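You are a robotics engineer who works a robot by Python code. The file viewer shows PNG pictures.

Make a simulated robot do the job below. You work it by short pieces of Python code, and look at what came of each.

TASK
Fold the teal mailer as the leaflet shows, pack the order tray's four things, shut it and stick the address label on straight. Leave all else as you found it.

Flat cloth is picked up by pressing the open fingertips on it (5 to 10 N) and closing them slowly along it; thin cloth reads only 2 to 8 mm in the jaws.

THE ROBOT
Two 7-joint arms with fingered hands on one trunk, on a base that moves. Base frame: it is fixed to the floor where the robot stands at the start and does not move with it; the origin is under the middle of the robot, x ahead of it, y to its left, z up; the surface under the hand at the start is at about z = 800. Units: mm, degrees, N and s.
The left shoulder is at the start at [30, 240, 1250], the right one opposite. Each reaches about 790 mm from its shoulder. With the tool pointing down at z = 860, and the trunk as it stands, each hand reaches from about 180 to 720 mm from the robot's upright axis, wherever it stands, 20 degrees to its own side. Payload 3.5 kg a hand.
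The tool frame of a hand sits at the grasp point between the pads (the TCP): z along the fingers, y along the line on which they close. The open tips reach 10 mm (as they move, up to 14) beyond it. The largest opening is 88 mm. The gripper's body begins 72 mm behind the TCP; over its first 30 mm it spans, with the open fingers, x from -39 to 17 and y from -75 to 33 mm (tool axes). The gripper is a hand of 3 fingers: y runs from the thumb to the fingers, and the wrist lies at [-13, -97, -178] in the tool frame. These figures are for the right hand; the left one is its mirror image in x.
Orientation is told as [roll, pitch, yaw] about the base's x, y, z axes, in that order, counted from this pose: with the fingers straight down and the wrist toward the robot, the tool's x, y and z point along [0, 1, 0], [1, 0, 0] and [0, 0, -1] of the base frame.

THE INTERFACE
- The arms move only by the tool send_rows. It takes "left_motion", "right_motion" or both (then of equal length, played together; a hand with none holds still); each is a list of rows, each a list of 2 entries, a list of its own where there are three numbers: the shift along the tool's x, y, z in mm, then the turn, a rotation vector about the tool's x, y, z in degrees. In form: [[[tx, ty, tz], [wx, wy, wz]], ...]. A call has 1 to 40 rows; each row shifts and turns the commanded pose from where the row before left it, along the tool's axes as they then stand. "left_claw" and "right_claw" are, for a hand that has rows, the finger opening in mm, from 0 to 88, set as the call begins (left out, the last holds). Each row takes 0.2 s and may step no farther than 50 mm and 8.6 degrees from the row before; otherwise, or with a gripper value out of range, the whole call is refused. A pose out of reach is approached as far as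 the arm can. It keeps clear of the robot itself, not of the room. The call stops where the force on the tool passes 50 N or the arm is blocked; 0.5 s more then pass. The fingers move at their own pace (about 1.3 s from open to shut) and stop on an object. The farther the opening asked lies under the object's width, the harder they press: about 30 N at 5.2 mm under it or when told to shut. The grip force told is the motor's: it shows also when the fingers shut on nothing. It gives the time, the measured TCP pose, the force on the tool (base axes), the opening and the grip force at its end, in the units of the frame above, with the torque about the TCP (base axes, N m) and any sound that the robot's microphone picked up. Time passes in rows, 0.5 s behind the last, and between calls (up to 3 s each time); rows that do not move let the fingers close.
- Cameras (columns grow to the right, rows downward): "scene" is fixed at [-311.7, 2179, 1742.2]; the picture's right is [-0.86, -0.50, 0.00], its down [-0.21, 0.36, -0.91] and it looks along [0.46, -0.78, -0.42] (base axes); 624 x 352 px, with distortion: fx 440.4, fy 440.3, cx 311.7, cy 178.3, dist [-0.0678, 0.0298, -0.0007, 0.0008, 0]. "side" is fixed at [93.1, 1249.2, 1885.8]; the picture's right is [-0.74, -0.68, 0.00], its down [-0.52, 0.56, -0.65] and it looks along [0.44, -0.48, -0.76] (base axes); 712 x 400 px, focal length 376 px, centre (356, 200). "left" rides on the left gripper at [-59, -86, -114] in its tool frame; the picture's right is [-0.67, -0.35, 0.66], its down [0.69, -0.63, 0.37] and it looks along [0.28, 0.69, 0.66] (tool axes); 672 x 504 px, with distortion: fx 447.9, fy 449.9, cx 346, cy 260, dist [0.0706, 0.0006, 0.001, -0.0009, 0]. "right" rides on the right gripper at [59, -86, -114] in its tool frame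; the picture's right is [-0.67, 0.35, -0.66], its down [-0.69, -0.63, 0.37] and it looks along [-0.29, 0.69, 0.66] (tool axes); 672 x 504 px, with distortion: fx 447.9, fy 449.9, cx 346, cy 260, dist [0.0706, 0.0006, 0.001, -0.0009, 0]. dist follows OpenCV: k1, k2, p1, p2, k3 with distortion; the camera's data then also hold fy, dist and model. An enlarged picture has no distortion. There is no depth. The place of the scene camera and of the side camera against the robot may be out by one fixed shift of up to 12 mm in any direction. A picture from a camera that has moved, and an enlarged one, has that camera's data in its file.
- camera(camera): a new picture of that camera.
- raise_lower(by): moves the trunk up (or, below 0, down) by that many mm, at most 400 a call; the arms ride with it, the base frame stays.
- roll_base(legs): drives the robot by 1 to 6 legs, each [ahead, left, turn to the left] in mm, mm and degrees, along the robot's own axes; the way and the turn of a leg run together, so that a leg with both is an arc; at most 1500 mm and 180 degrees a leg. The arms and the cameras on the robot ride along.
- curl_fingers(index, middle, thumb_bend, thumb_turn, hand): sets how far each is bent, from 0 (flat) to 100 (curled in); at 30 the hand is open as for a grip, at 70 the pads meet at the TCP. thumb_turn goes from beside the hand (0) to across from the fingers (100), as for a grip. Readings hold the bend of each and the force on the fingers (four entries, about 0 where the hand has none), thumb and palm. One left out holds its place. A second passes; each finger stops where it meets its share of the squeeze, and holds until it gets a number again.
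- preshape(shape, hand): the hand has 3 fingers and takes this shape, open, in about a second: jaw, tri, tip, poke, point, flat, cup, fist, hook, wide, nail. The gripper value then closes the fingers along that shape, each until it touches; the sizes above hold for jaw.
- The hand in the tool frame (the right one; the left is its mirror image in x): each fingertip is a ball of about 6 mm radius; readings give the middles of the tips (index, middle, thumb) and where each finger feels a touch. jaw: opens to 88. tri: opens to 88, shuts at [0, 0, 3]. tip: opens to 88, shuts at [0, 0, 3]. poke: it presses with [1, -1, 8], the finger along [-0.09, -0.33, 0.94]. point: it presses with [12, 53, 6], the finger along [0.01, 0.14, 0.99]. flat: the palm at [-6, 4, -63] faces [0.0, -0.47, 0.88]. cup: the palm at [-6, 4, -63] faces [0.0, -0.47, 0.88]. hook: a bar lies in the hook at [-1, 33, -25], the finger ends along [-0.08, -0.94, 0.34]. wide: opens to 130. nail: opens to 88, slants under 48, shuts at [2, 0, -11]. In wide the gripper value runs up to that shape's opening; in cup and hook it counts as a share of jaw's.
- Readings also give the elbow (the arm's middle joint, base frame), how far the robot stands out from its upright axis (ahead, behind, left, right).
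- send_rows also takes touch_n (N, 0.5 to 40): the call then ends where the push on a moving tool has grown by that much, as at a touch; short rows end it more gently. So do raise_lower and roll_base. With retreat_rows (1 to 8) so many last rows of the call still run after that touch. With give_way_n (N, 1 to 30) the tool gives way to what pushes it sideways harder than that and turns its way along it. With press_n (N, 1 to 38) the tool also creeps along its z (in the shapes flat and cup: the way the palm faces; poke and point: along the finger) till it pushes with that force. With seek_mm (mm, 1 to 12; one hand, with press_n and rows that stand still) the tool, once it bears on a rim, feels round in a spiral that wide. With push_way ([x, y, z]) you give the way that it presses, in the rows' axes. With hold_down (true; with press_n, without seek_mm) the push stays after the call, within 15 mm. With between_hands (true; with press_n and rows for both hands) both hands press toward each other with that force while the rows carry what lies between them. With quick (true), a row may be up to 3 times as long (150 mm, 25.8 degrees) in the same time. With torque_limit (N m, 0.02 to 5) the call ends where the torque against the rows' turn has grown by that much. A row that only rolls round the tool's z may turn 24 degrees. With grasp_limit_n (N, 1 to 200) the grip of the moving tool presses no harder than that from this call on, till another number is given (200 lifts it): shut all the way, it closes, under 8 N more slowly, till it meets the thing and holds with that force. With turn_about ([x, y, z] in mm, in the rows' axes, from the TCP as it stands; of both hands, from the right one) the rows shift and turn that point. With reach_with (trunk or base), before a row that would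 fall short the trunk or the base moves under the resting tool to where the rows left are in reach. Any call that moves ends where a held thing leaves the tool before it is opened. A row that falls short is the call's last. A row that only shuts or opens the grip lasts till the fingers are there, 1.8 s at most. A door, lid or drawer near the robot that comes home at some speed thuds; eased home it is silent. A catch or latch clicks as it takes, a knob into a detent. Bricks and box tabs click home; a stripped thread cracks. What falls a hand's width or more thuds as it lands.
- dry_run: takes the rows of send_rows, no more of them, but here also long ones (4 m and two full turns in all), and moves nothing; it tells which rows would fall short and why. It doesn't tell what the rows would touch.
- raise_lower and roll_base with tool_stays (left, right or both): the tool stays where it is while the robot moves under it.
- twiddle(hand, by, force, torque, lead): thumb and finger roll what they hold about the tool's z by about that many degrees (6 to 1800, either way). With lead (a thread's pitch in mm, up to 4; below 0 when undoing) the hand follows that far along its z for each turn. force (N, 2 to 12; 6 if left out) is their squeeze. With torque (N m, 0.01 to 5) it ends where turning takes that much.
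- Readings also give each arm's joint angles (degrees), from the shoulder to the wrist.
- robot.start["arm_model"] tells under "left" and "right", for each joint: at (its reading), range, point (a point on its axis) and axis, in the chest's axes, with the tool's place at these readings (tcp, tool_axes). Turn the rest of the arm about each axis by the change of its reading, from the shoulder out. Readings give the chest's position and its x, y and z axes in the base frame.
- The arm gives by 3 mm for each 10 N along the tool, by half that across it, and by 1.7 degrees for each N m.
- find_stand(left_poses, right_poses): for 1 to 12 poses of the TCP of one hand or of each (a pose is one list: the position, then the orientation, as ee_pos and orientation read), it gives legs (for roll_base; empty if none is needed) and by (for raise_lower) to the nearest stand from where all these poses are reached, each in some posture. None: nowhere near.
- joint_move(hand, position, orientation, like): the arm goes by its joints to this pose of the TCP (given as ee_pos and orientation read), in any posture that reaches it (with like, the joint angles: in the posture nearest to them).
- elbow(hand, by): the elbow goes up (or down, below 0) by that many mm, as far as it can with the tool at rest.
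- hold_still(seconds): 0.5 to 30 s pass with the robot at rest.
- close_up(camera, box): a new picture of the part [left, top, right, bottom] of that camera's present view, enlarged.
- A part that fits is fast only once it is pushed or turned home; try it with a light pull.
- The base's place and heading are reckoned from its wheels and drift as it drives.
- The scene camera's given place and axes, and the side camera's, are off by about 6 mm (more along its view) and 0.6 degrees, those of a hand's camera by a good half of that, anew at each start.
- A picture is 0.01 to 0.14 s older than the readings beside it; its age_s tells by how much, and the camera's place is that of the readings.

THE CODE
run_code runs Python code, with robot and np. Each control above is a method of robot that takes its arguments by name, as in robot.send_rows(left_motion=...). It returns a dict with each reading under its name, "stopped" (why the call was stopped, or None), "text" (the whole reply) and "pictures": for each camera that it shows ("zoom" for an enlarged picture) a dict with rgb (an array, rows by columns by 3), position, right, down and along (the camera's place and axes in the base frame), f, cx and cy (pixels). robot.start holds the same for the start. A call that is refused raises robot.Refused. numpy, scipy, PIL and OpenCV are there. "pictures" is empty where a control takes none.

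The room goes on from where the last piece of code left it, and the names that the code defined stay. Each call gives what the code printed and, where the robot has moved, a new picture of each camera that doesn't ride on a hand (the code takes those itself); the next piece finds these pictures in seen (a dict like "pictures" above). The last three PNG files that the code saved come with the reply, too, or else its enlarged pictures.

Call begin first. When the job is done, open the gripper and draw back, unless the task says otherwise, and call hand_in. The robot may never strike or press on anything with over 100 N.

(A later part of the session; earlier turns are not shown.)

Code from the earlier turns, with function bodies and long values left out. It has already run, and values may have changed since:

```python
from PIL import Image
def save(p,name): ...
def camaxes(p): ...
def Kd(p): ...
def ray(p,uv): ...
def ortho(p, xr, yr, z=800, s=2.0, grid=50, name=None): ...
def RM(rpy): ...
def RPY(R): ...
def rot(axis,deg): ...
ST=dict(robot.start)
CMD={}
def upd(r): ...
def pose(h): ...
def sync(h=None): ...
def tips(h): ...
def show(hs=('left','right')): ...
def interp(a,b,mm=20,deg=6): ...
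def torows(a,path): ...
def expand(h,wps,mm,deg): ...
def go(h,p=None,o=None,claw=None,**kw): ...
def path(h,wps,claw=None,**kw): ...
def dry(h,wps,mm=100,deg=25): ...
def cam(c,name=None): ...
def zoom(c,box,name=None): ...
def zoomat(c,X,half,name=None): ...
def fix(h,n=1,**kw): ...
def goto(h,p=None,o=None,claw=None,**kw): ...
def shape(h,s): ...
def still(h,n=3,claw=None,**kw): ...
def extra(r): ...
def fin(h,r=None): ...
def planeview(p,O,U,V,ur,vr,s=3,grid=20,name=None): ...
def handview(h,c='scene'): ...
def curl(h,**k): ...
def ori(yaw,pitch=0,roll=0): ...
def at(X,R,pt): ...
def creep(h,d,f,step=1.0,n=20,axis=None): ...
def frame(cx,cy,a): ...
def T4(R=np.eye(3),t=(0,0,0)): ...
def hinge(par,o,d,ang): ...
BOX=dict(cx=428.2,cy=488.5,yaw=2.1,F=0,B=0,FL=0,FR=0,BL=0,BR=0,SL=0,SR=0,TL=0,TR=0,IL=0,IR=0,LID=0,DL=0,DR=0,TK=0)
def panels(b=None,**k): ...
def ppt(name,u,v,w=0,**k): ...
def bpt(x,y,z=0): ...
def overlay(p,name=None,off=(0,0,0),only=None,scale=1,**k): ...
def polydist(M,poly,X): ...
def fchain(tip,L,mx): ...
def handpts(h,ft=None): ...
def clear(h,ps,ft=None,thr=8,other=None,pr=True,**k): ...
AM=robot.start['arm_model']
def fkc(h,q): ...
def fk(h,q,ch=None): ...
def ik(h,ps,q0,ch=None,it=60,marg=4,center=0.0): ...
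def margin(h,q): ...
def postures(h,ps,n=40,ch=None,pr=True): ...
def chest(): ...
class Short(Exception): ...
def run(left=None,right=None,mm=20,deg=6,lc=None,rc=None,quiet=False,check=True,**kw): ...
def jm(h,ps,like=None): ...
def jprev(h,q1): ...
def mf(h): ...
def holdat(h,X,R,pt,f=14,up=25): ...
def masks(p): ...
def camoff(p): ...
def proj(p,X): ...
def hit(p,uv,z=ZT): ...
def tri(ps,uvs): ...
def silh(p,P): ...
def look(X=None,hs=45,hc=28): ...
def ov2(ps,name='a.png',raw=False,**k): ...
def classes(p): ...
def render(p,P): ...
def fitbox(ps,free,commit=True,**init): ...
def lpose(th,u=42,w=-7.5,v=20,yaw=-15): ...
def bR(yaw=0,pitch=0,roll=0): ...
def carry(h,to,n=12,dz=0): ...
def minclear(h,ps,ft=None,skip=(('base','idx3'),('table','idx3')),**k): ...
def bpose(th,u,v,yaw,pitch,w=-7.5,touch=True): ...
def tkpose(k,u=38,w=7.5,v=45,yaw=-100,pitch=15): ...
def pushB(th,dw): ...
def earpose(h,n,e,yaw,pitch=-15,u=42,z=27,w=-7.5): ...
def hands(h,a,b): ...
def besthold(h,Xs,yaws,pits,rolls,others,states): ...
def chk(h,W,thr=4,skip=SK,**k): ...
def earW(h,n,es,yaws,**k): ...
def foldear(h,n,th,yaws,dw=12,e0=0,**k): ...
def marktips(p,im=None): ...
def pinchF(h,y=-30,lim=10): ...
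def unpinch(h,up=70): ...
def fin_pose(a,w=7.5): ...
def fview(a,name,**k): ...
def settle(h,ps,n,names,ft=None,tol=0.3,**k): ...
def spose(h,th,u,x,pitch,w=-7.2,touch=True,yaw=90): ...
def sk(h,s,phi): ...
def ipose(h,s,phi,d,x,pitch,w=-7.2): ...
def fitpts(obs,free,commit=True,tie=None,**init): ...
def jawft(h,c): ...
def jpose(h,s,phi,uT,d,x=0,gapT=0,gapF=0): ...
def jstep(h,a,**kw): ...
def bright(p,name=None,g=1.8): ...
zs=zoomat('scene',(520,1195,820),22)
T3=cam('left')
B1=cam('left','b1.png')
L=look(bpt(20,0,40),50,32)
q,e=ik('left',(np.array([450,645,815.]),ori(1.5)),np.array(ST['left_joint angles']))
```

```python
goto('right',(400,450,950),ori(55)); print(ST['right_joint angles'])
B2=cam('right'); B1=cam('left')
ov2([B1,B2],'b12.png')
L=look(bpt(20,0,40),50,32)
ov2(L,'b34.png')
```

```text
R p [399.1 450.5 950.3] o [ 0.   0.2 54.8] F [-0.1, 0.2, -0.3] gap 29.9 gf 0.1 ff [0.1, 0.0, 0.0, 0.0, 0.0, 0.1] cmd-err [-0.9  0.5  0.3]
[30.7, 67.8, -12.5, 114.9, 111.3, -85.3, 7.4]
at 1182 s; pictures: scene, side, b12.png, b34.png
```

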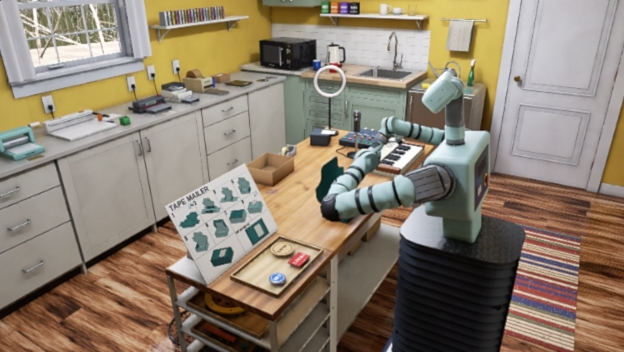

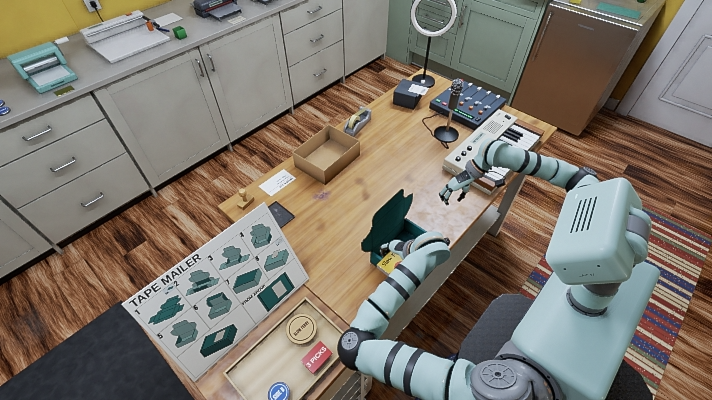

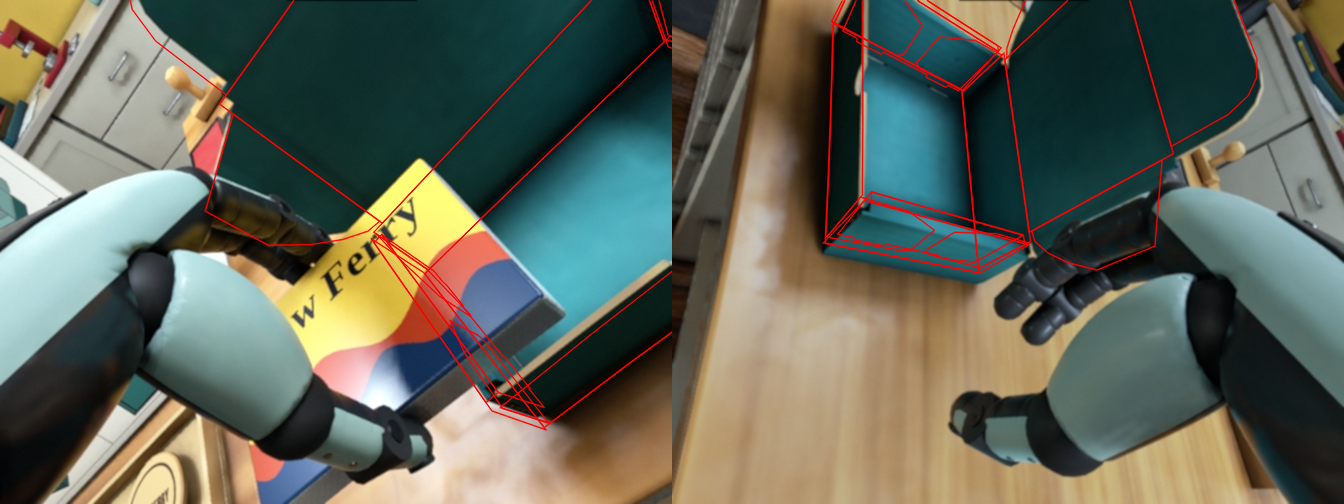

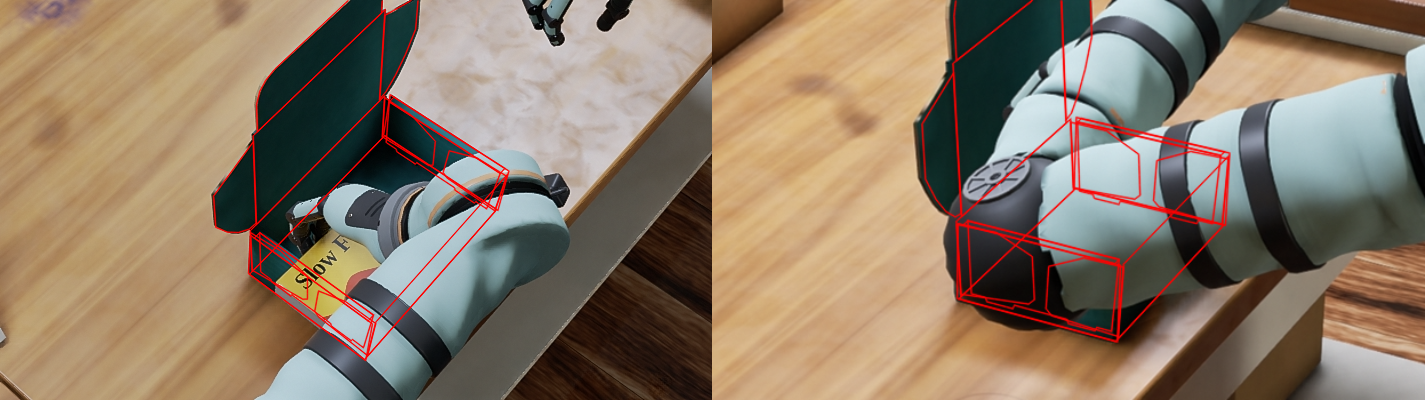

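```python
OLD=dict(BOX)
# front-wall top corners as seen in right and left hand cams
for p,nm in((B2,'R'),(B1,'L')):
    print(nm,[np.round(proj(p,bpt(x,y,z))[0]) for x,y,z in[(-59,-94,0),(59,-94,0),(-59,94,0),(-59,94,58),(-59,-94,58)]])
print(np.round(hit(B2,(823-672,250),801),1),np.round(hit(B2,(981-672,283),801),1), np.round(bpt(-59,-94,0),1),np.round(bpt(59,-94,0),1))
print(np.round(hit(B1,(540,417),801),1),np.round(bpt(-59,94,0),1))
Z=zoom('right',[110,0,400,300],'zr.png')
```

```text
R [array([153., 244.]), array([305., 273.]), array([161.,  23.]), array([192., -38.]), array([193., 202.])]
L [array([978., 117.]), array([670.,  37.]), array([544., 427.]), array([491., 408.]), array([1033.,   -6.])]
[[388.9 544.5 801. ]] [[510.6 543.9 801. ]] [389.6 549.1 801. ] [507.5 552.2 801. ]
[[389.2 735.7 801. ]] [384.7 737.  801. ]
at 1182 s; pictures: zr.png
```

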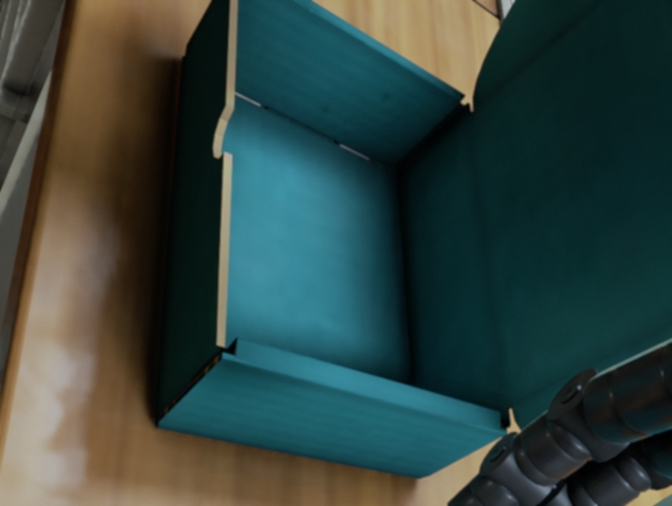

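```python
BOX.update(cx=447,cy=640,yaw=0.5)
goto('right',(400,420,950),ori(55))
go('left',(425,700,925),ori(0),mm=15); 
goto('left',(446,641,885),ori(0.5),mm=15); print(ST['left_joint angles'])
clear('left',(np.array([447,641,813.]),ori(0.5)),thr=15)
goto('left',(446,641,862),ori(0.5),mm=5,touch_n=3)
B2=cam('right'); B1=cam('left')
ov2([B1,B2],'b12.png',raw=True)
```

```text
R p [400.3 421.5 950.4] o [ 0.1  0.  55. ] F [-0.4, 0.8, 0.1] gap 29.9 gf 0.0 ff [0.0, 0.1, 0.2, 0.1, 0.0, 0.1] cmd-err [0.3 1.5 0.4]
L p [426.8 700.2 926.8] o [0.2 0.1 0. ] F [0.1, -0.6, -2.2] gap 64.2 gf 11.9 ff [7.6, 2.8, 0.0, 0.1, 10.5, 0.1] cmd-err [1.8 0.2 1.8]
L p [446.4 641.6 884.6] o [-0.2 -0.1  0.5] F [-0.2, -0.1, -0.4] gap 64.2 gf 12.1 ff [7.6, 2.9, 0.0, 0.0, 10.3, 0.0] cmd-err [ 0.4  0.6 -0.4]
[72.1, 13.1, -62.9, 90.3, 65.0, -115.9, 119.6]
[('base', 'idx3', -0.1), ('F', 'th2', 11.4), ('B', 'mid1', 2.0), ('LID', 'mid1', 9.6), ('table', 'idx3', 1.9)]
L p [445.6 640.7 862.2] o [0.3 0.3 0.4] F [0.4, -0.2, -1.0] gap 63.4 gf 12.2 ff [7.6, 2.9, 0.0, 0.1, 10.6, 0.0] cmd-err [-0.4 -0.3  0.2]
at 1188 s; pictures: scene, side, b12.png
```

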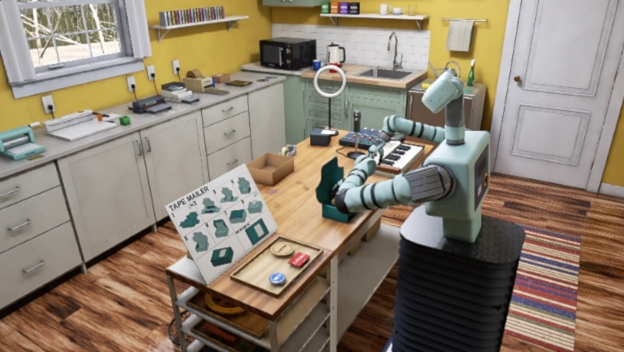

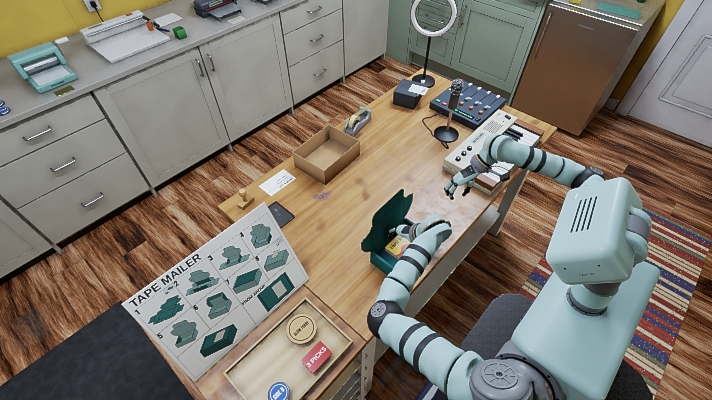

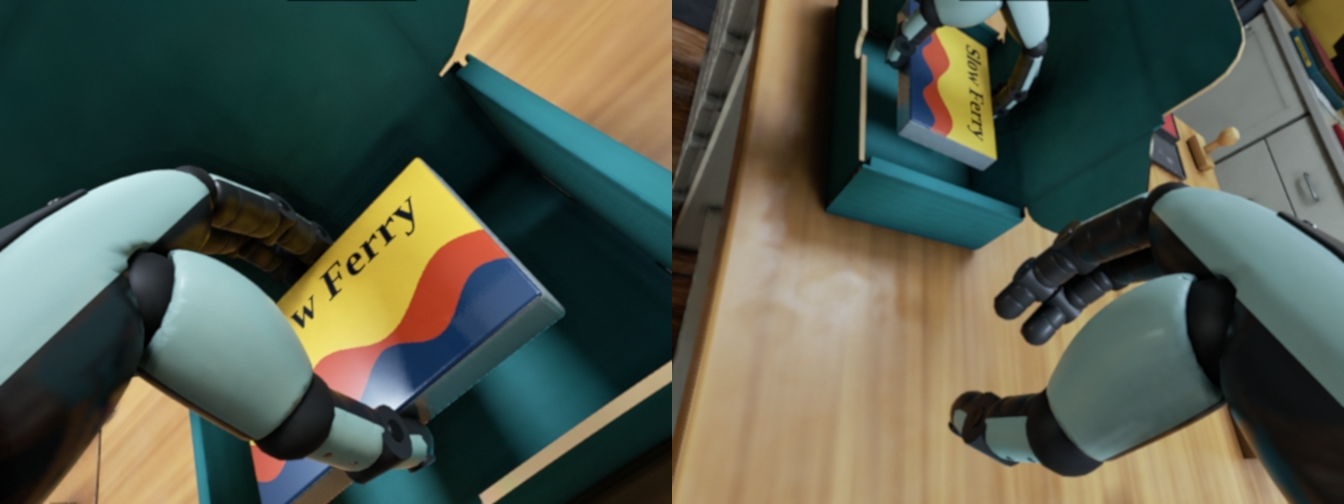

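```python
go('left',(444,641,830),ori(0.5),mm=4,touch_n=3)
if not ST['stopped']: go('left',(444,641,806),ori(0.5),mm=1.5,touch_n=2.5)
still('left'); print(mf('left'),np.round(tips('left'),1))
B2=cam('right'); B1=cam('left')
ov2([B1,B2],'b12.png',raw=True)
```

```text
L p [442.7 641.2 828.2] o [0.3 0.3 0.5] F [0.4, 0.4, -0.4] gap 63.4 gf 12.0 ff [7.6, 2.9, 0.0, 0.1, 10.5, 0.0] cmd-err [-1.3  0.2 -1.8]
L p [445.2 640.6 813. ] o [0.3 0.3 0.4] F [0.6, 0.0, -0.5] gap 63.6 gf 11.7 ff [7.5, 3.3, 0.0, 0.0, 10.4, 0.0] cmd-err [0. 0. 0.]
STOPPED stopped in row 13 (left hand): the force on the tool changed by as much as was asked; the commanded pose now lies on the row's line, as far along as the tool got
L p [445.2 640.7 813.1] o [0.3 0.3 0.5] F [-0.8, 0.5, -0.2] gap 63.6 gf 12.0 ff [7.3, 3.4, 0.0, 0.0, 10.6, 0.0] cmd-err [0.  0.1 0.1]
[ 0.06 -0.05 -0.33] [[483.  636.4 810.3]
 [484.9 651.  810.3]
 [407.  640.2 811.2]]
at 1194 s; pictures: scene, side, b12.png
```

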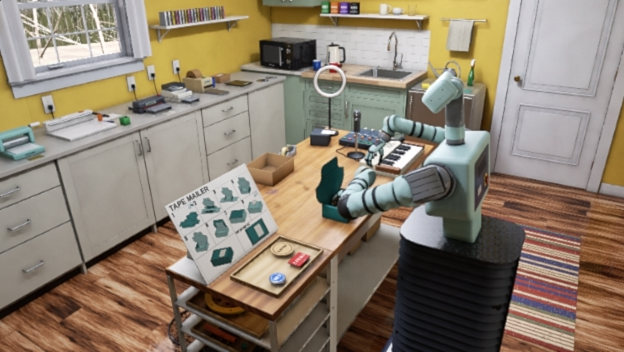

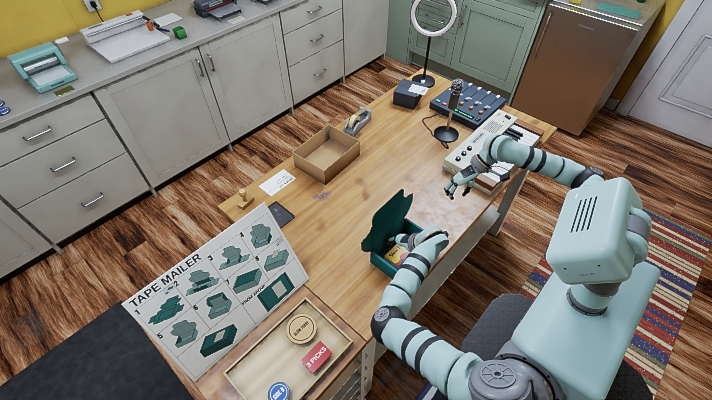

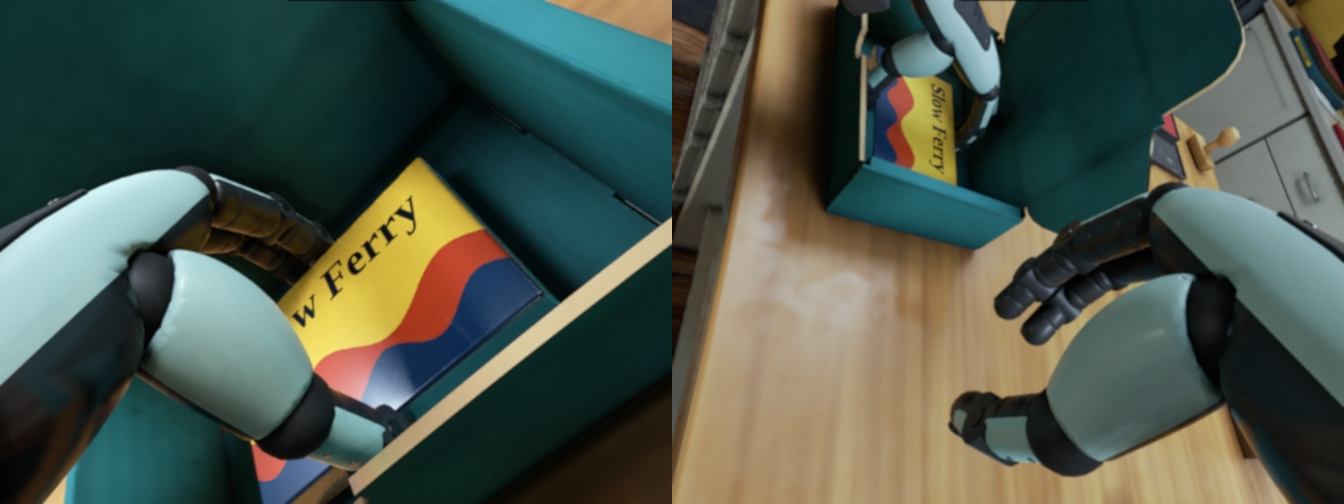

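```python
still('left',n=5,claw=74); print(mf('left'))
go('left',(444,641,880),ori(0.5),mm=5,touch_n=4)
go('left',(430,680,930),ori(0.5),mm=15)
B2=cam('right'); B1=cam('left')
ov2([B1,B2],'b12.png',raw=True)
```

```text
L p [445.2 640.8 813.2] o [0.3 0.3 0.5] F [0.3, 1.4, -0.4] gap 72.5 gf 0.1 ff [0.0, 0.1, 0.0, 0.0, 0.1, 0.0] cmd-err [0.  0.2 0.2]
[-0.1  -0.05  0.  ]
L p [442.6 641.5 879.1] o [-0.1 -0.1  1. ] F [-0.3, 0.3, -0.3] gap 72.5 gf 0.1 ff [0.0, 0.1, 0.0, 0.0, 0.0, 0.1] cmd-err [-1.4  0.5 -0.9]
L p [428.4 680.8 931.6] o [-0.2 -0.1  1. ] F [-0.2, -0.3, -0.4] gap 72.5 gf 0.0 ff [0.0, 0.0, 0.0, 0.1, 0.0, 0.1] cmd-err [-1.6  0.8  1.6]
at 1200 s; pictures: scene, side, b12.png
```

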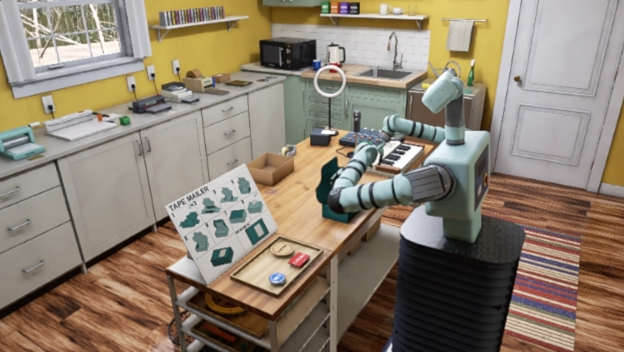

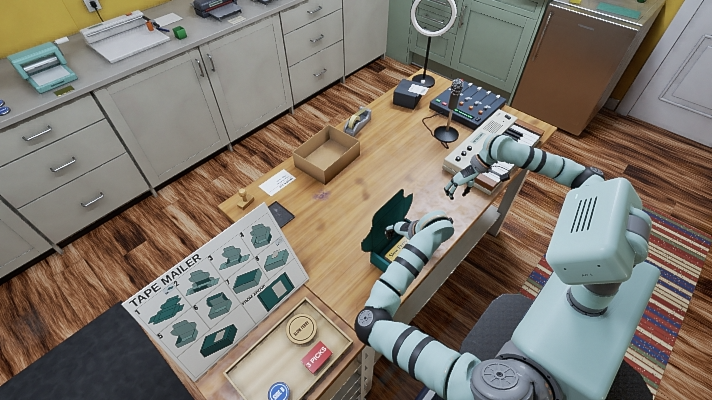

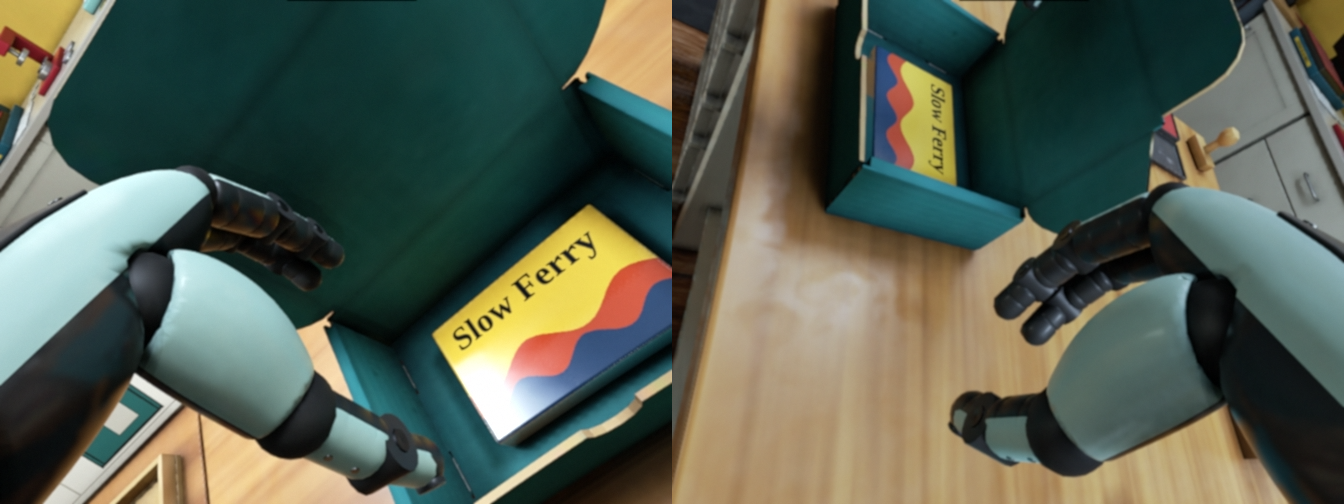

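```python
go('left',(420,800,940),ori(0),mm=25,quiet=True)
go('left',(430,1000,920),ori(-20),mm=25)
shape('left','wide')
print(ST['left_fingertips'],ST['left_finger_gap'])
dry('left',[((504,1043,880),ori(-55)),((504,1043,818),ori(-55))])
zs=zoomat('scene',(470,1080,815),22,'zs.png')
T4=cam('left','t4.png')
```

```text
L p [ 425.1 1002.3  920.5] o [  0.   -0.1 -19.5] F [0.4, 0.0, 0.1] gap 72.5 gf 0.0 ff [0.0, 0.0, 0.0, 0.1, 0.1, 0.0] cmd-err [-4.9  2.3  0.5]
[[-4.7, 70.2, -12.2], [9.6, 70.6, -10.0], [0.4, -70.0, -11.9]] 129.1
dry: every row is in reach
left fingertips at the last pose, as now bent (base frame): [[537.0, 983.0, 831.0], [549.0, 991.0, 829.0], [460.0, 1100.0, 831.0]]
at 1205 s; pictures: scene, side, zs.png, t4.png
```

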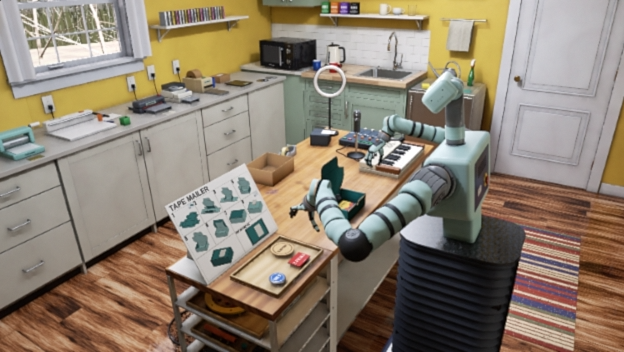

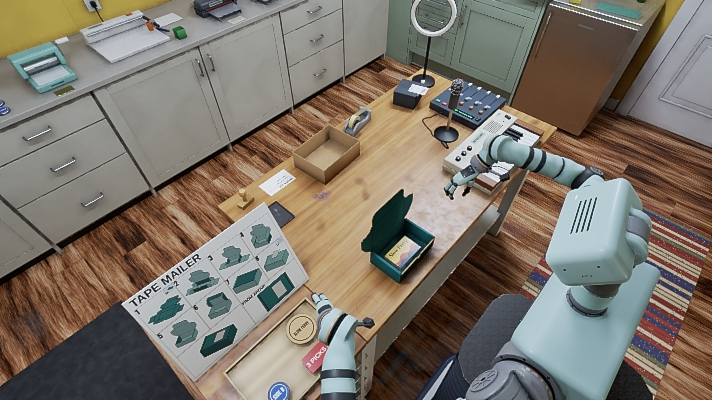

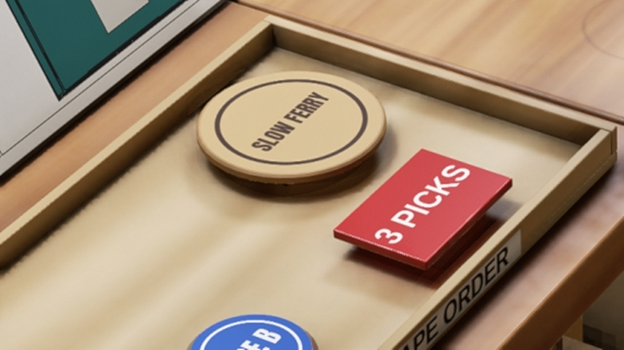

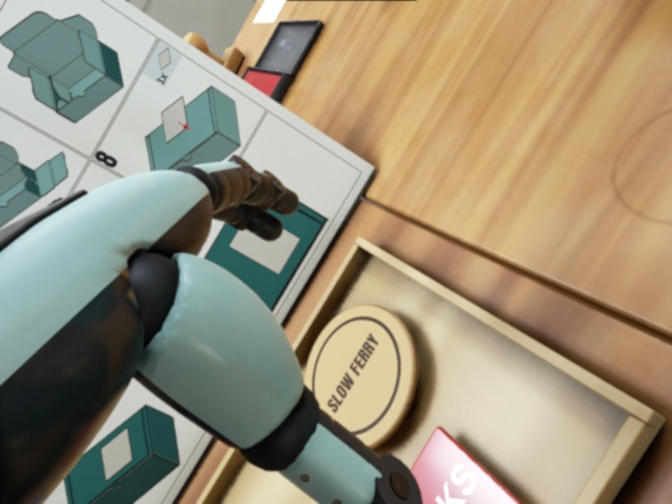

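```python
goto('left',(504,1043,870),ori(-55),claw=30); print(ST['left_joint angles'],ST['left_fingertips'])
go('left',(504,1043,838),ori(-55),mm=5,quiet=True)
go('left',(504,1043,815),ori(-55),mm=1.2,touch_n=1.8)
still('left'); print(mf('left'),np.round(tips('left'),1))
T5=cam('left'); Image.fromarray(marktips(T5)).save('t5.png')
```

```text
L p [ 502.2 1044.3  869.1] o [  0.    0.2 -54.9] F [0.2, 1.2, 0.4] gap 28.6 gf 0.1 ff [0.0, 0.0, 0.0, 0.0, 0.1, 0.0] cmd-err [-1.8  1.3 -0.9]
[40.8, 59.1, -24.5, 82.0, 110.3, -78.8, -18.5] [[-5.1, 20.6, 4.5], [8.7, 20.9, 2.8], [-0.9, -22.1, 3.6]]
L p [ 503.3 1044.5  831.2] o [  0.    0.3 -54.9] F [0.4, 0.6, 1.9] gap 28.1 gf 0.2 ff [1.1, 0.1, 0.0, 0.0, 0.1, 0.1] cmd-err [0. 0. 0.]
STOPPED stopped in row 8 (left hand): the force on the tool changed by as much as was asked; the commanded pose now lies on the row's line, as far along as the tool got
L p [ 503.2 1044.2  831.2] o [  0.    0.3 -54.9] F [-0.4, 0.3, 1.3] gap 28.1 gf 0.2 ff [0.8, 0.0, 0.0, 0.1, 0.2, 0.0] cmd-err [-0.1 -0.3  0. ]
[-0.12 -0.2   1.1 ] [[ 512.  1023.3  826.8]
 [ 522.3 1032.1  828.3]
 [ 489.9 1061.5  829.5]]
at 1213 s; pictures: scene, side, t5.png
```

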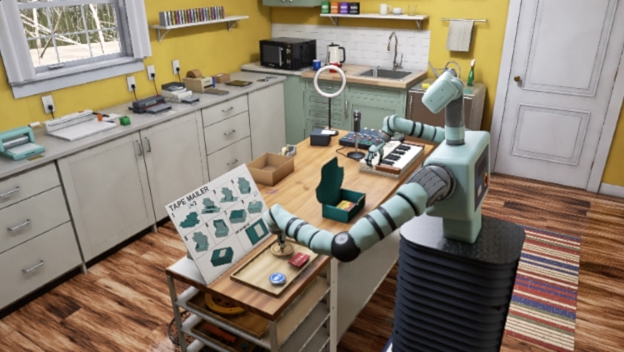

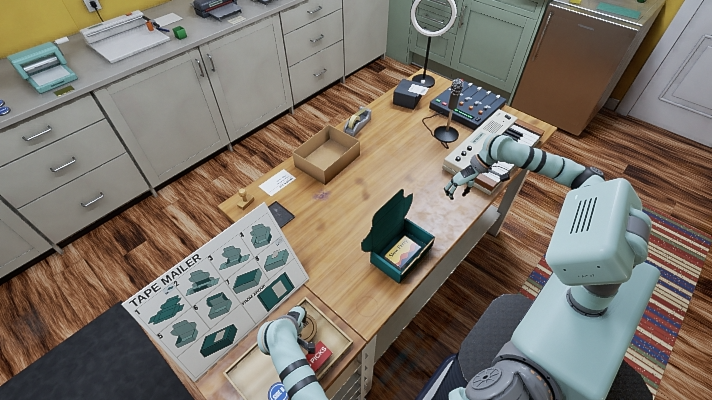

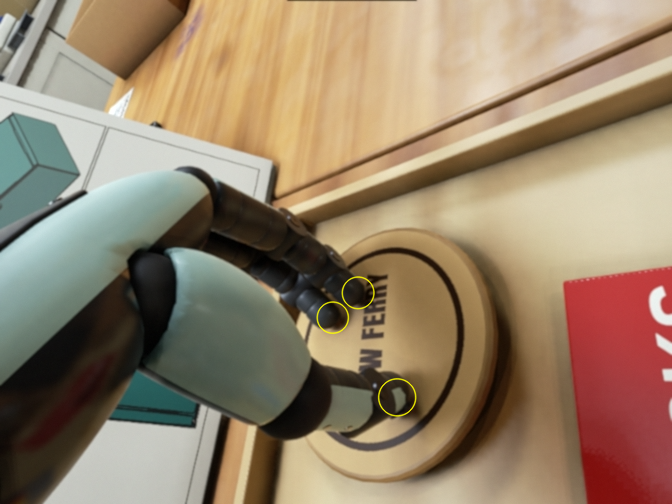

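```python
a=ortho(T5,(380,570),(960,1120),z=821,s=4,grid=10,name='o5.png')
go('left',(503,1044,850),ori(-55),mm=6,quiet=True)
still('left',n=6,claw=104); print(ST['left_fingertips'])
T6=cam('left'); Image.fromarray(marktips(T6)).save('t6.png')
```

```text
L p [ 503.5 1045.5  849.4] o [ -0.1   0.  -55. ] F [0.6, -0.1, 0.7] gap 99.5 gf 0.1 ff [0.0, 0.0, 0.0, 0.0, 0.0, 0.0] cmd-err [ 0.5  1.5 -0.6]
[[-4.3, 55.9, -1.0], [9.7, 57.2, -0.4], [0.1, -58.3, -2.9]]
at 1220 s; pictures: scene, side, o5.png, t6.png
```

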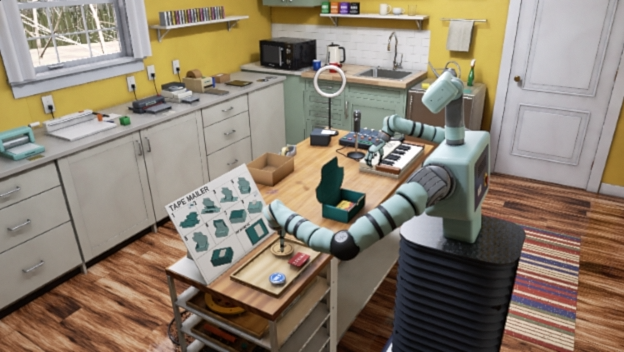

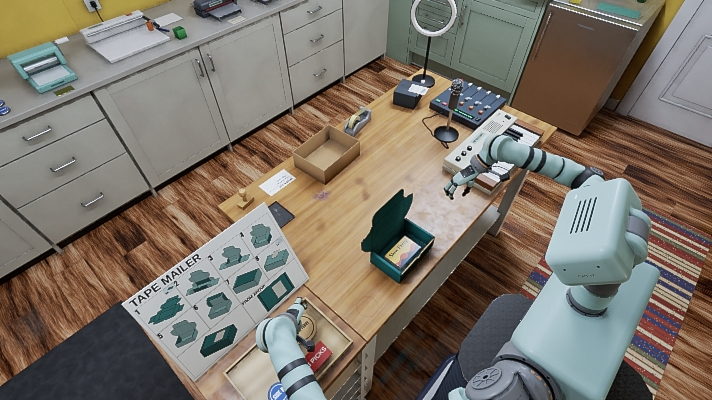

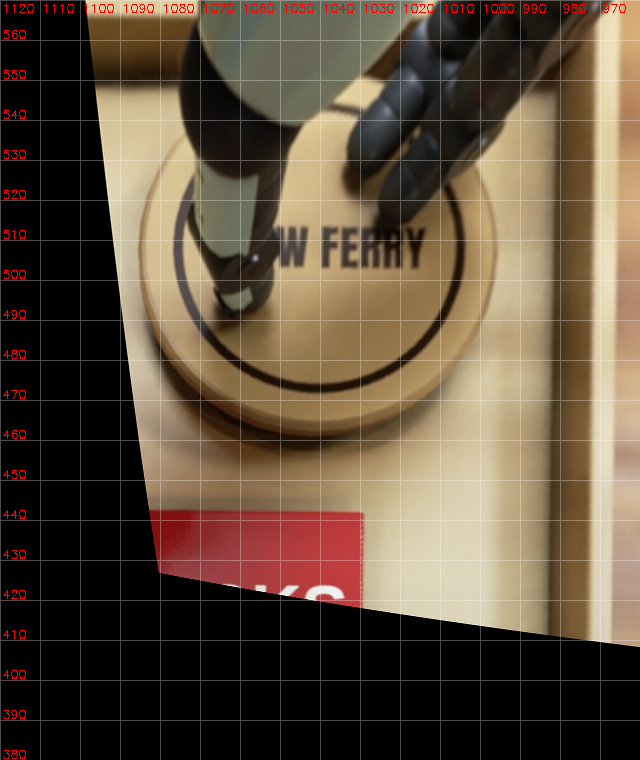

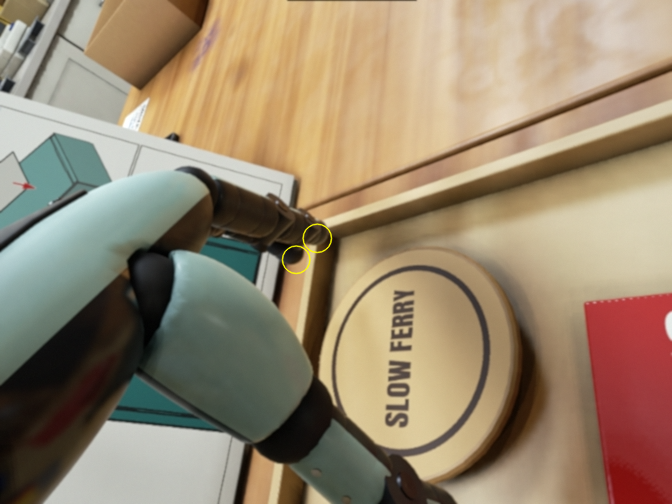

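```python
goto('left',(505.5,1042.3,836),ori(-55),claw=108,mm=6)
go('left',(505.5,1042.3,817.5),ori(-55),mm=1.5,touch_n=2.5)
if not ST['stopped']: fix('left')
show('left'); print(np.round(tips('left'),1))
if not ST['stopped']:
    still('left',n=8,claw=70,grasp_limit_n=7); print(mf('left'),np.round(tips('left'),1))
zs=zoomat('scene',(505,1043,820),22,'zs.png')
T6=cam('left'); Image.fromarray(marktips(T6)).save('t6.png')
```

```text
L p [ 505.3 1042.3  837. ] o [ -0.2   0.  -54.8] F [-0.2, -1.1, 0.3] gap 102.3 gf 0.0 ff [0.0, 0.0, 0.0, 0.1, 0.0, 0.1] cmd-err [-0.2  0.   1. ]
L p [ 505.8 1041.7  817.8] o [ -0.3   0.1 -54.9] F [0.4, 0.0, 0.3] gap 102.3 gf 0.1 ff [0.0, 0.0, 0.0, 0.1, 0.1, 0.1] cmd-err [ 0.3 -0.6  0.3]
L p [ 505.5 1041.9  818.3] o [  0.2   0.  -54.9] F [-0.6, -0.3, 0.1] gap 102.3 gf 0.1 ff [0.0, 0.1, 0.0, 0.0, 0.0, 0.0] cmd-err [ 0.  -0.4  0.8]
[[ 534.9  992.2  819.7]
 [ 546.8  997.6  820.4]
 [ 470.6 1091.4  822.4]]
L p [ 505.4 1042.4  819. ] o [  0.2   0.1 -54.9] F [0.1, 0.7, 3.1] gap 85.7 gf 7.5 ff [5.4, 0.0, 0.0, 0.0, 6.5, 0.0] cmd-err [-0.1  0.1  1.5]
[-0.25  0.38  2.1 ] [[ 528.4 1000.4  815.5]
 [ 541.1 1007.   816.4]
 [ 475.1 1084.9  818.8]]
at 1227 s; pictures: scene, side, zs.png, t6.png
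```

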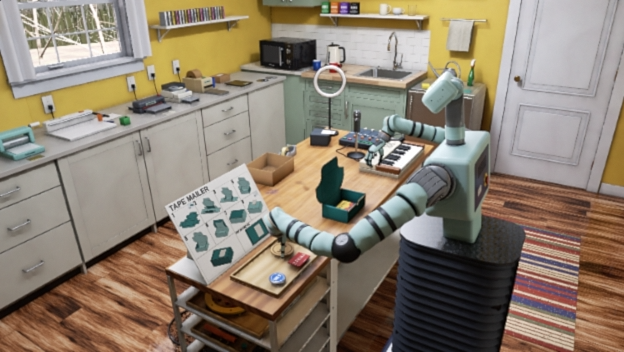

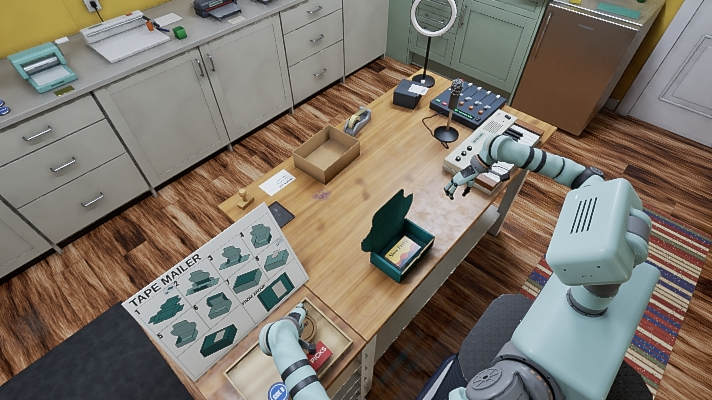

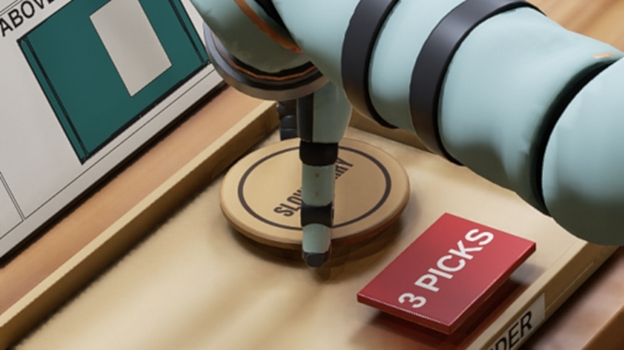

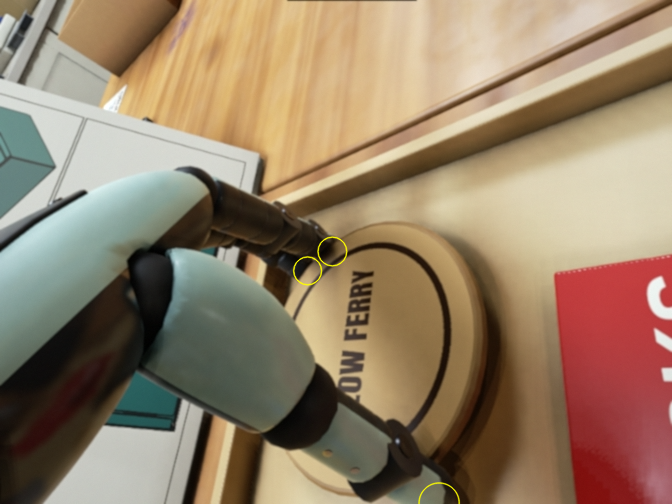

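```python
still('left',n=6,claw=70,grasp_limit_n=12); print(mf('left'),np.round(tips('left'),1))
go('left',CMD['left'][0]+[0,0,10],mm=2); still('left'); print(mf('left'))
zs=zoomat('scene',(505,1043,820),22,'zs.png')
T6=cam('left'); Image.fromarray(marktips(T6)).save('t6.png')
```

```text
L p [ 505.4 1042.4  819.4] o [  0.2   0.  -54.7] F [-1.4, 1.4, 4.2] gap 84.4 gf 12.0 ff [9.6, 0.6, 0.0, 0.0, 11.1, 0.0] cmd-err [-0.1  0.1  1.9]
[-0.29  0.73  3.37] [[ 528.6 1000.5  816. ]
 [ 538.7 1010.8  815.4]
 [ 476.2 1083.7  818.6]]
L p [ 505.2 1042.6  830.1] o [  0.2   0.3 -54.8] F [-1.7, 2.2, 3.7] gap 74.6 gf 11.8 ff [1.8, 0.1, 0.0, 0.0, 5.4, 0.0] cmd-err [-0.3  0.3  2.6]
L p [ 504.7 1042.4  829. ] o [  0.2   0.2 -54.8] F [-1.0, 0.2, 1.4] gap 51.8 gf 1.6 ff [0.2, 0.0, 0.0, 0.0, 2.6, 0.1] cmd-err [-0.8  0.1  1.5]
[-2.14  1.15  3.62]
at 1231 s; pictures: scene, side, zs.png, t6.png
```

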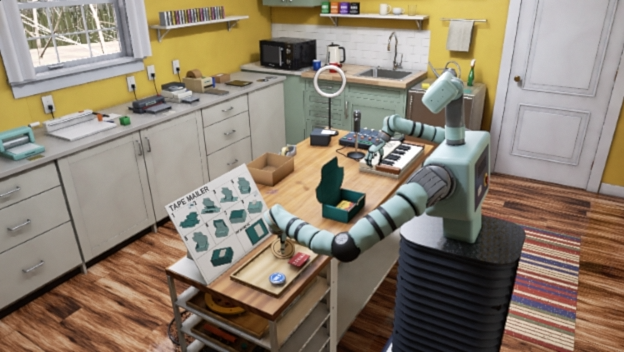

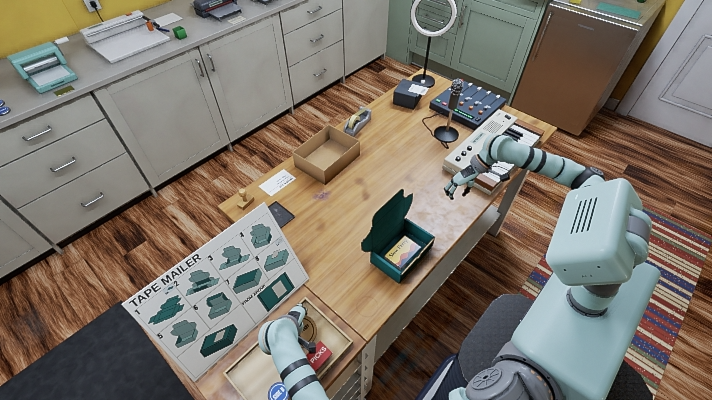

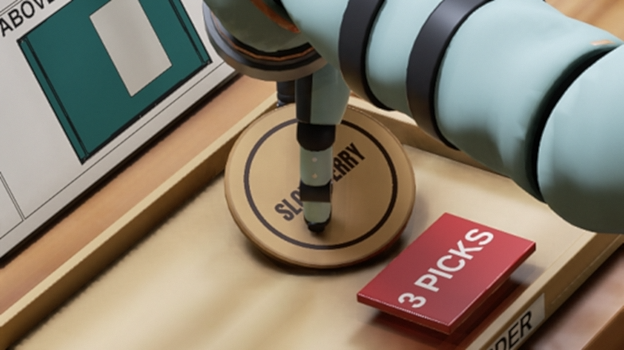

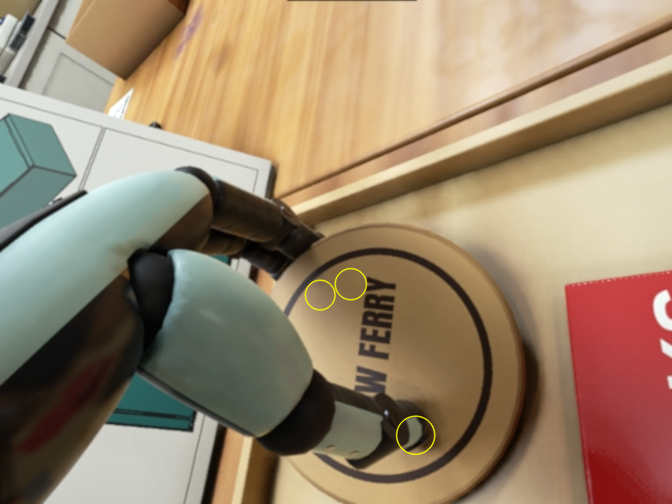

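```python
sync('left')
go('left',(504.5,1042.5,824),ori(-55),claw=106,mm=0.7); still('left',n=3); print(mf('left'),np.round(tips('left'),1))
zs=zoomat('scene',(505,1043,820),22,'zs.png')
T6=cam('left'); Image.fromarray(marktips(T6)).save('t6.png')
```

```text
L p [ 506.7 1043.1  822.8] o [  0.1  -0.5 -55.3] F [0.3, -0.6, 1.2] gap 104.8 gf 0.0 ff [0.0, 0.0, 0.0, 0.1, 0.0, 0.1] cmd-err [ 2.2  0.6 -1.2]
L p [ 506.7 1043.1  822.8] o [  0.1  -0.5 -55.3] F [-0.2, -0.2, -0.3] gap 104.8 gf 0.1 ff [0.0, 0.0, 0.0, 0.1, 0.1, 0.0] cmd-err [ 2.2  0.6 -1.2]
[ 0.12 -0.03  0.22] [[ 535.9  992.9  825.6]
 [ 547.2 1000.4  825.6]
 [ 473.9 1091.8  824.9]]
at 1234 s; pictures: scene, side, zs.png, t6.png
```

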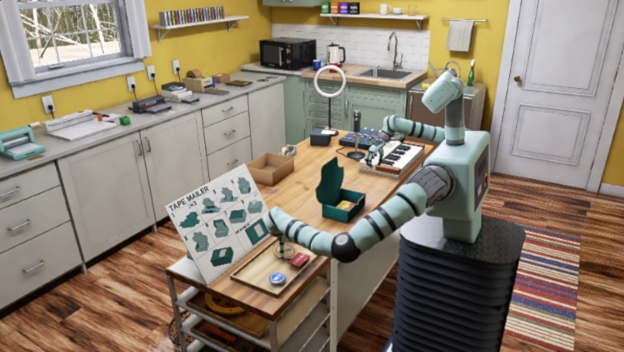

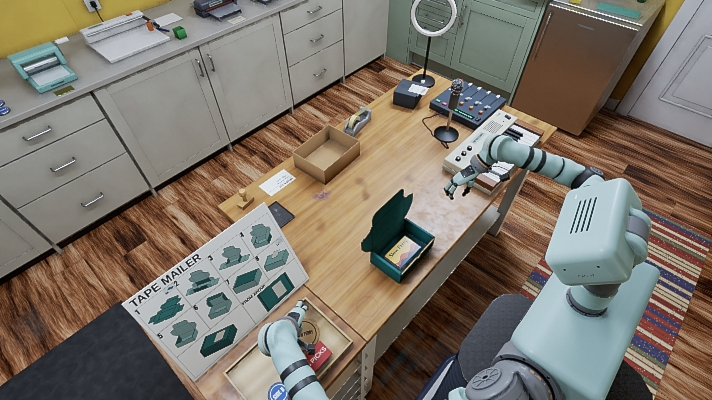

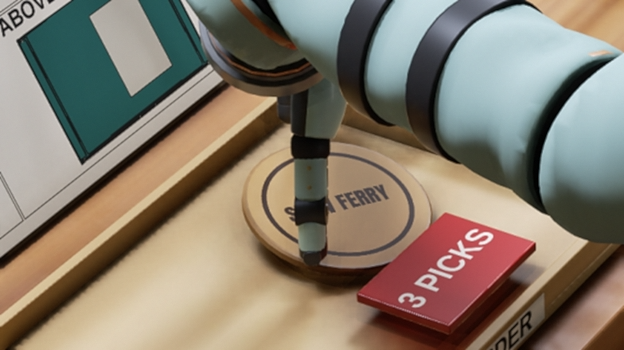

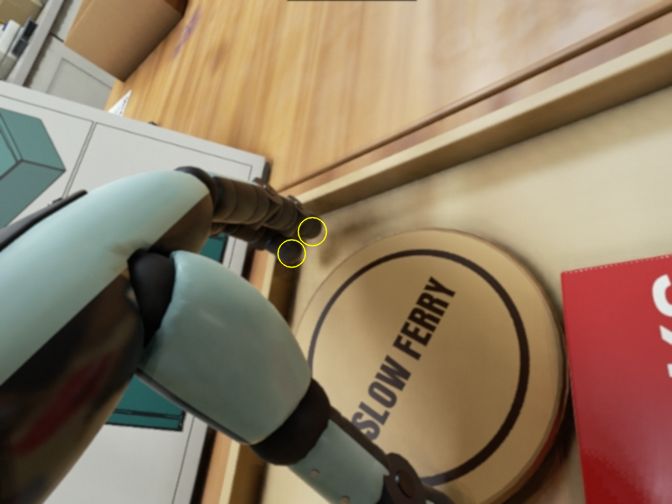

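```python
go('left',(506,1043,880),ori(-55),mm=6,quiet=True)
goto('left',(440,1120,930),ori(-30),mm=15)
zs=zoomat('scene',(480,1050,815),20,'zs.png')
zd=zoomat('side',(480,1050,815),34,'zd.png')
T7=cam('left','t7.png')
```

```text
L p [ 439.3 1120.1  929.6] o [ -0.1   0.1 -30.1] F [0.2, 0.2, 1.3] gap 104.8 gf 0.2 ff [0.1, 0.1, 0.0, 0.0, 0.0, 0.0] cmd-err [-0.7  0.1 -0.4]
at 1239 s; pictures: scene, side, zs.png, zd.png, t7.png
```

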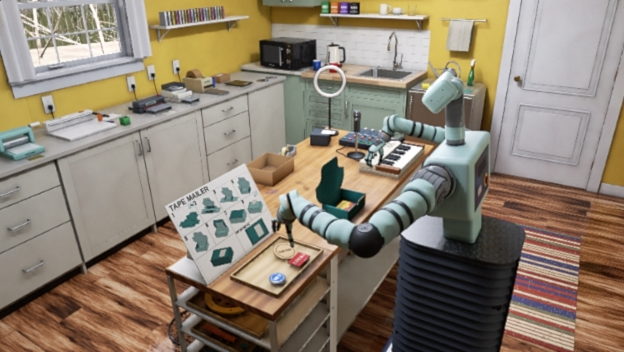

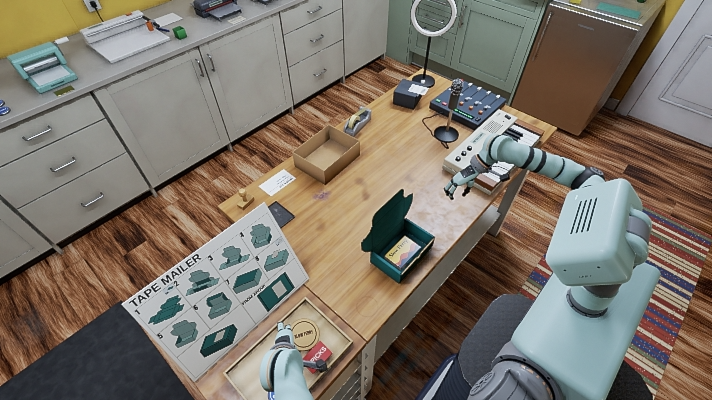

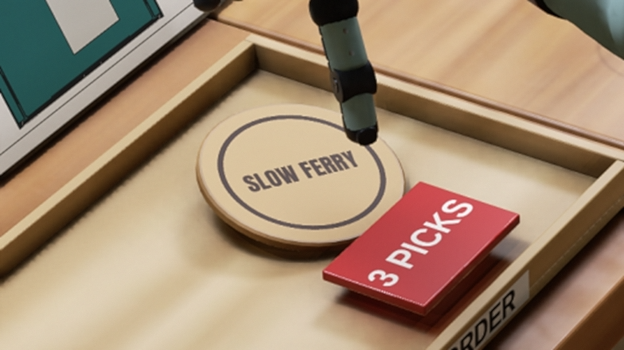

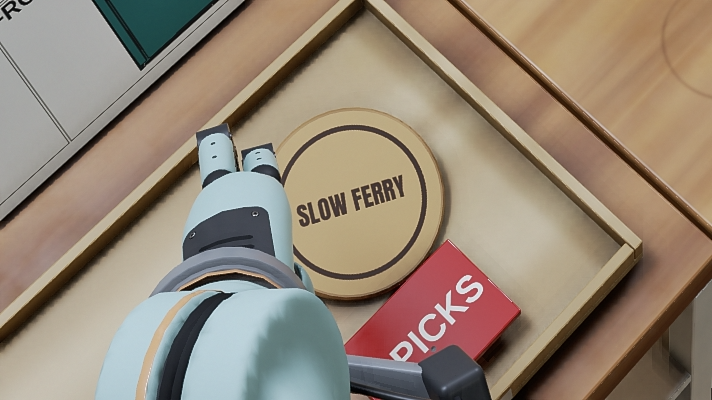

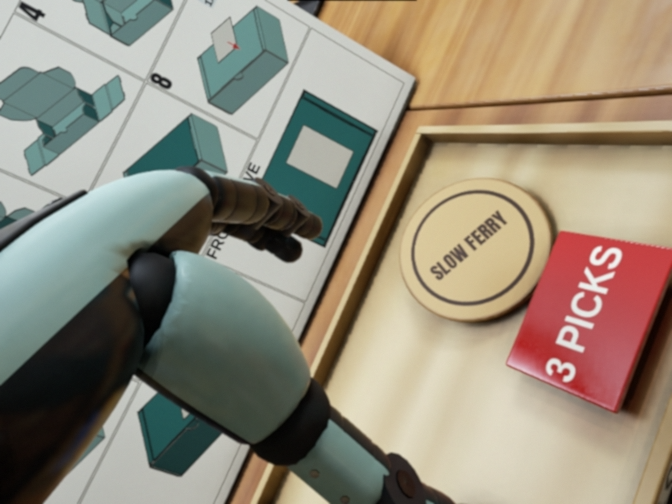

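```python
goto('left',(440,1120,930),ori(-30),claw=88); still('left',n=4); print(ST['left_fingertips'],ST['left_bend'])
zs=zoomat('scene',pose('left')[0]+[0,0,35],22); Image.fromarray(marktips(zs)).save('zs.png')
goto('left',(440,1120,930),ori(25)); print(ST['left_joint angles'])
zs=zoomat('scene',pose('left')[0]+[0,0,35],22); Image.fromarray(marktips(zs)).save('zs2.png')
```

```text
L p [ 440.1 1119.6  930.2] o [  0.2  -0.6 -29.6] F [0.6, -0.2, 1.0] gap 81.1 gf 0.1 ff [0.0, 0.1, 0.1, 0.0, 0.1, 0.1] cmd-err [ 0.1 -0.4  0.2]
L p [ 440.2 1119.5  930.1] o [  0.2  -0.6 -29.6] F [0.6, 0.6, 0.2] gap 82.5 gf 0.1 ff [0.1, 0.0, 0.0, 0.0, 0.0, 0.0] cmd-err [ 0.2 -0.5  0.1]
[[-5.0, 49.1, 2.4], [9.0, 49.5, 2.5], [-0.3, -50.5, 0.9]] [30.0, 30.0, 36.0, 97.0]
L p [ 440.5 1120.   929.6] o [ 0.5 -0.2 25.1] F [-0.1, 0.1, 0.1] gap 82.5 gf 0.1 ff [0.0, 0.1, 0.1, 0.0, 0.0, 0.0] cmd-err [ 0.5  0.  -0.4]
[30.9, 81.4, -25.0, 116.7, 74.5, -90.2, 95.7]
at 1244 s; pictures: scene, side, zs.png, zs2.png
```

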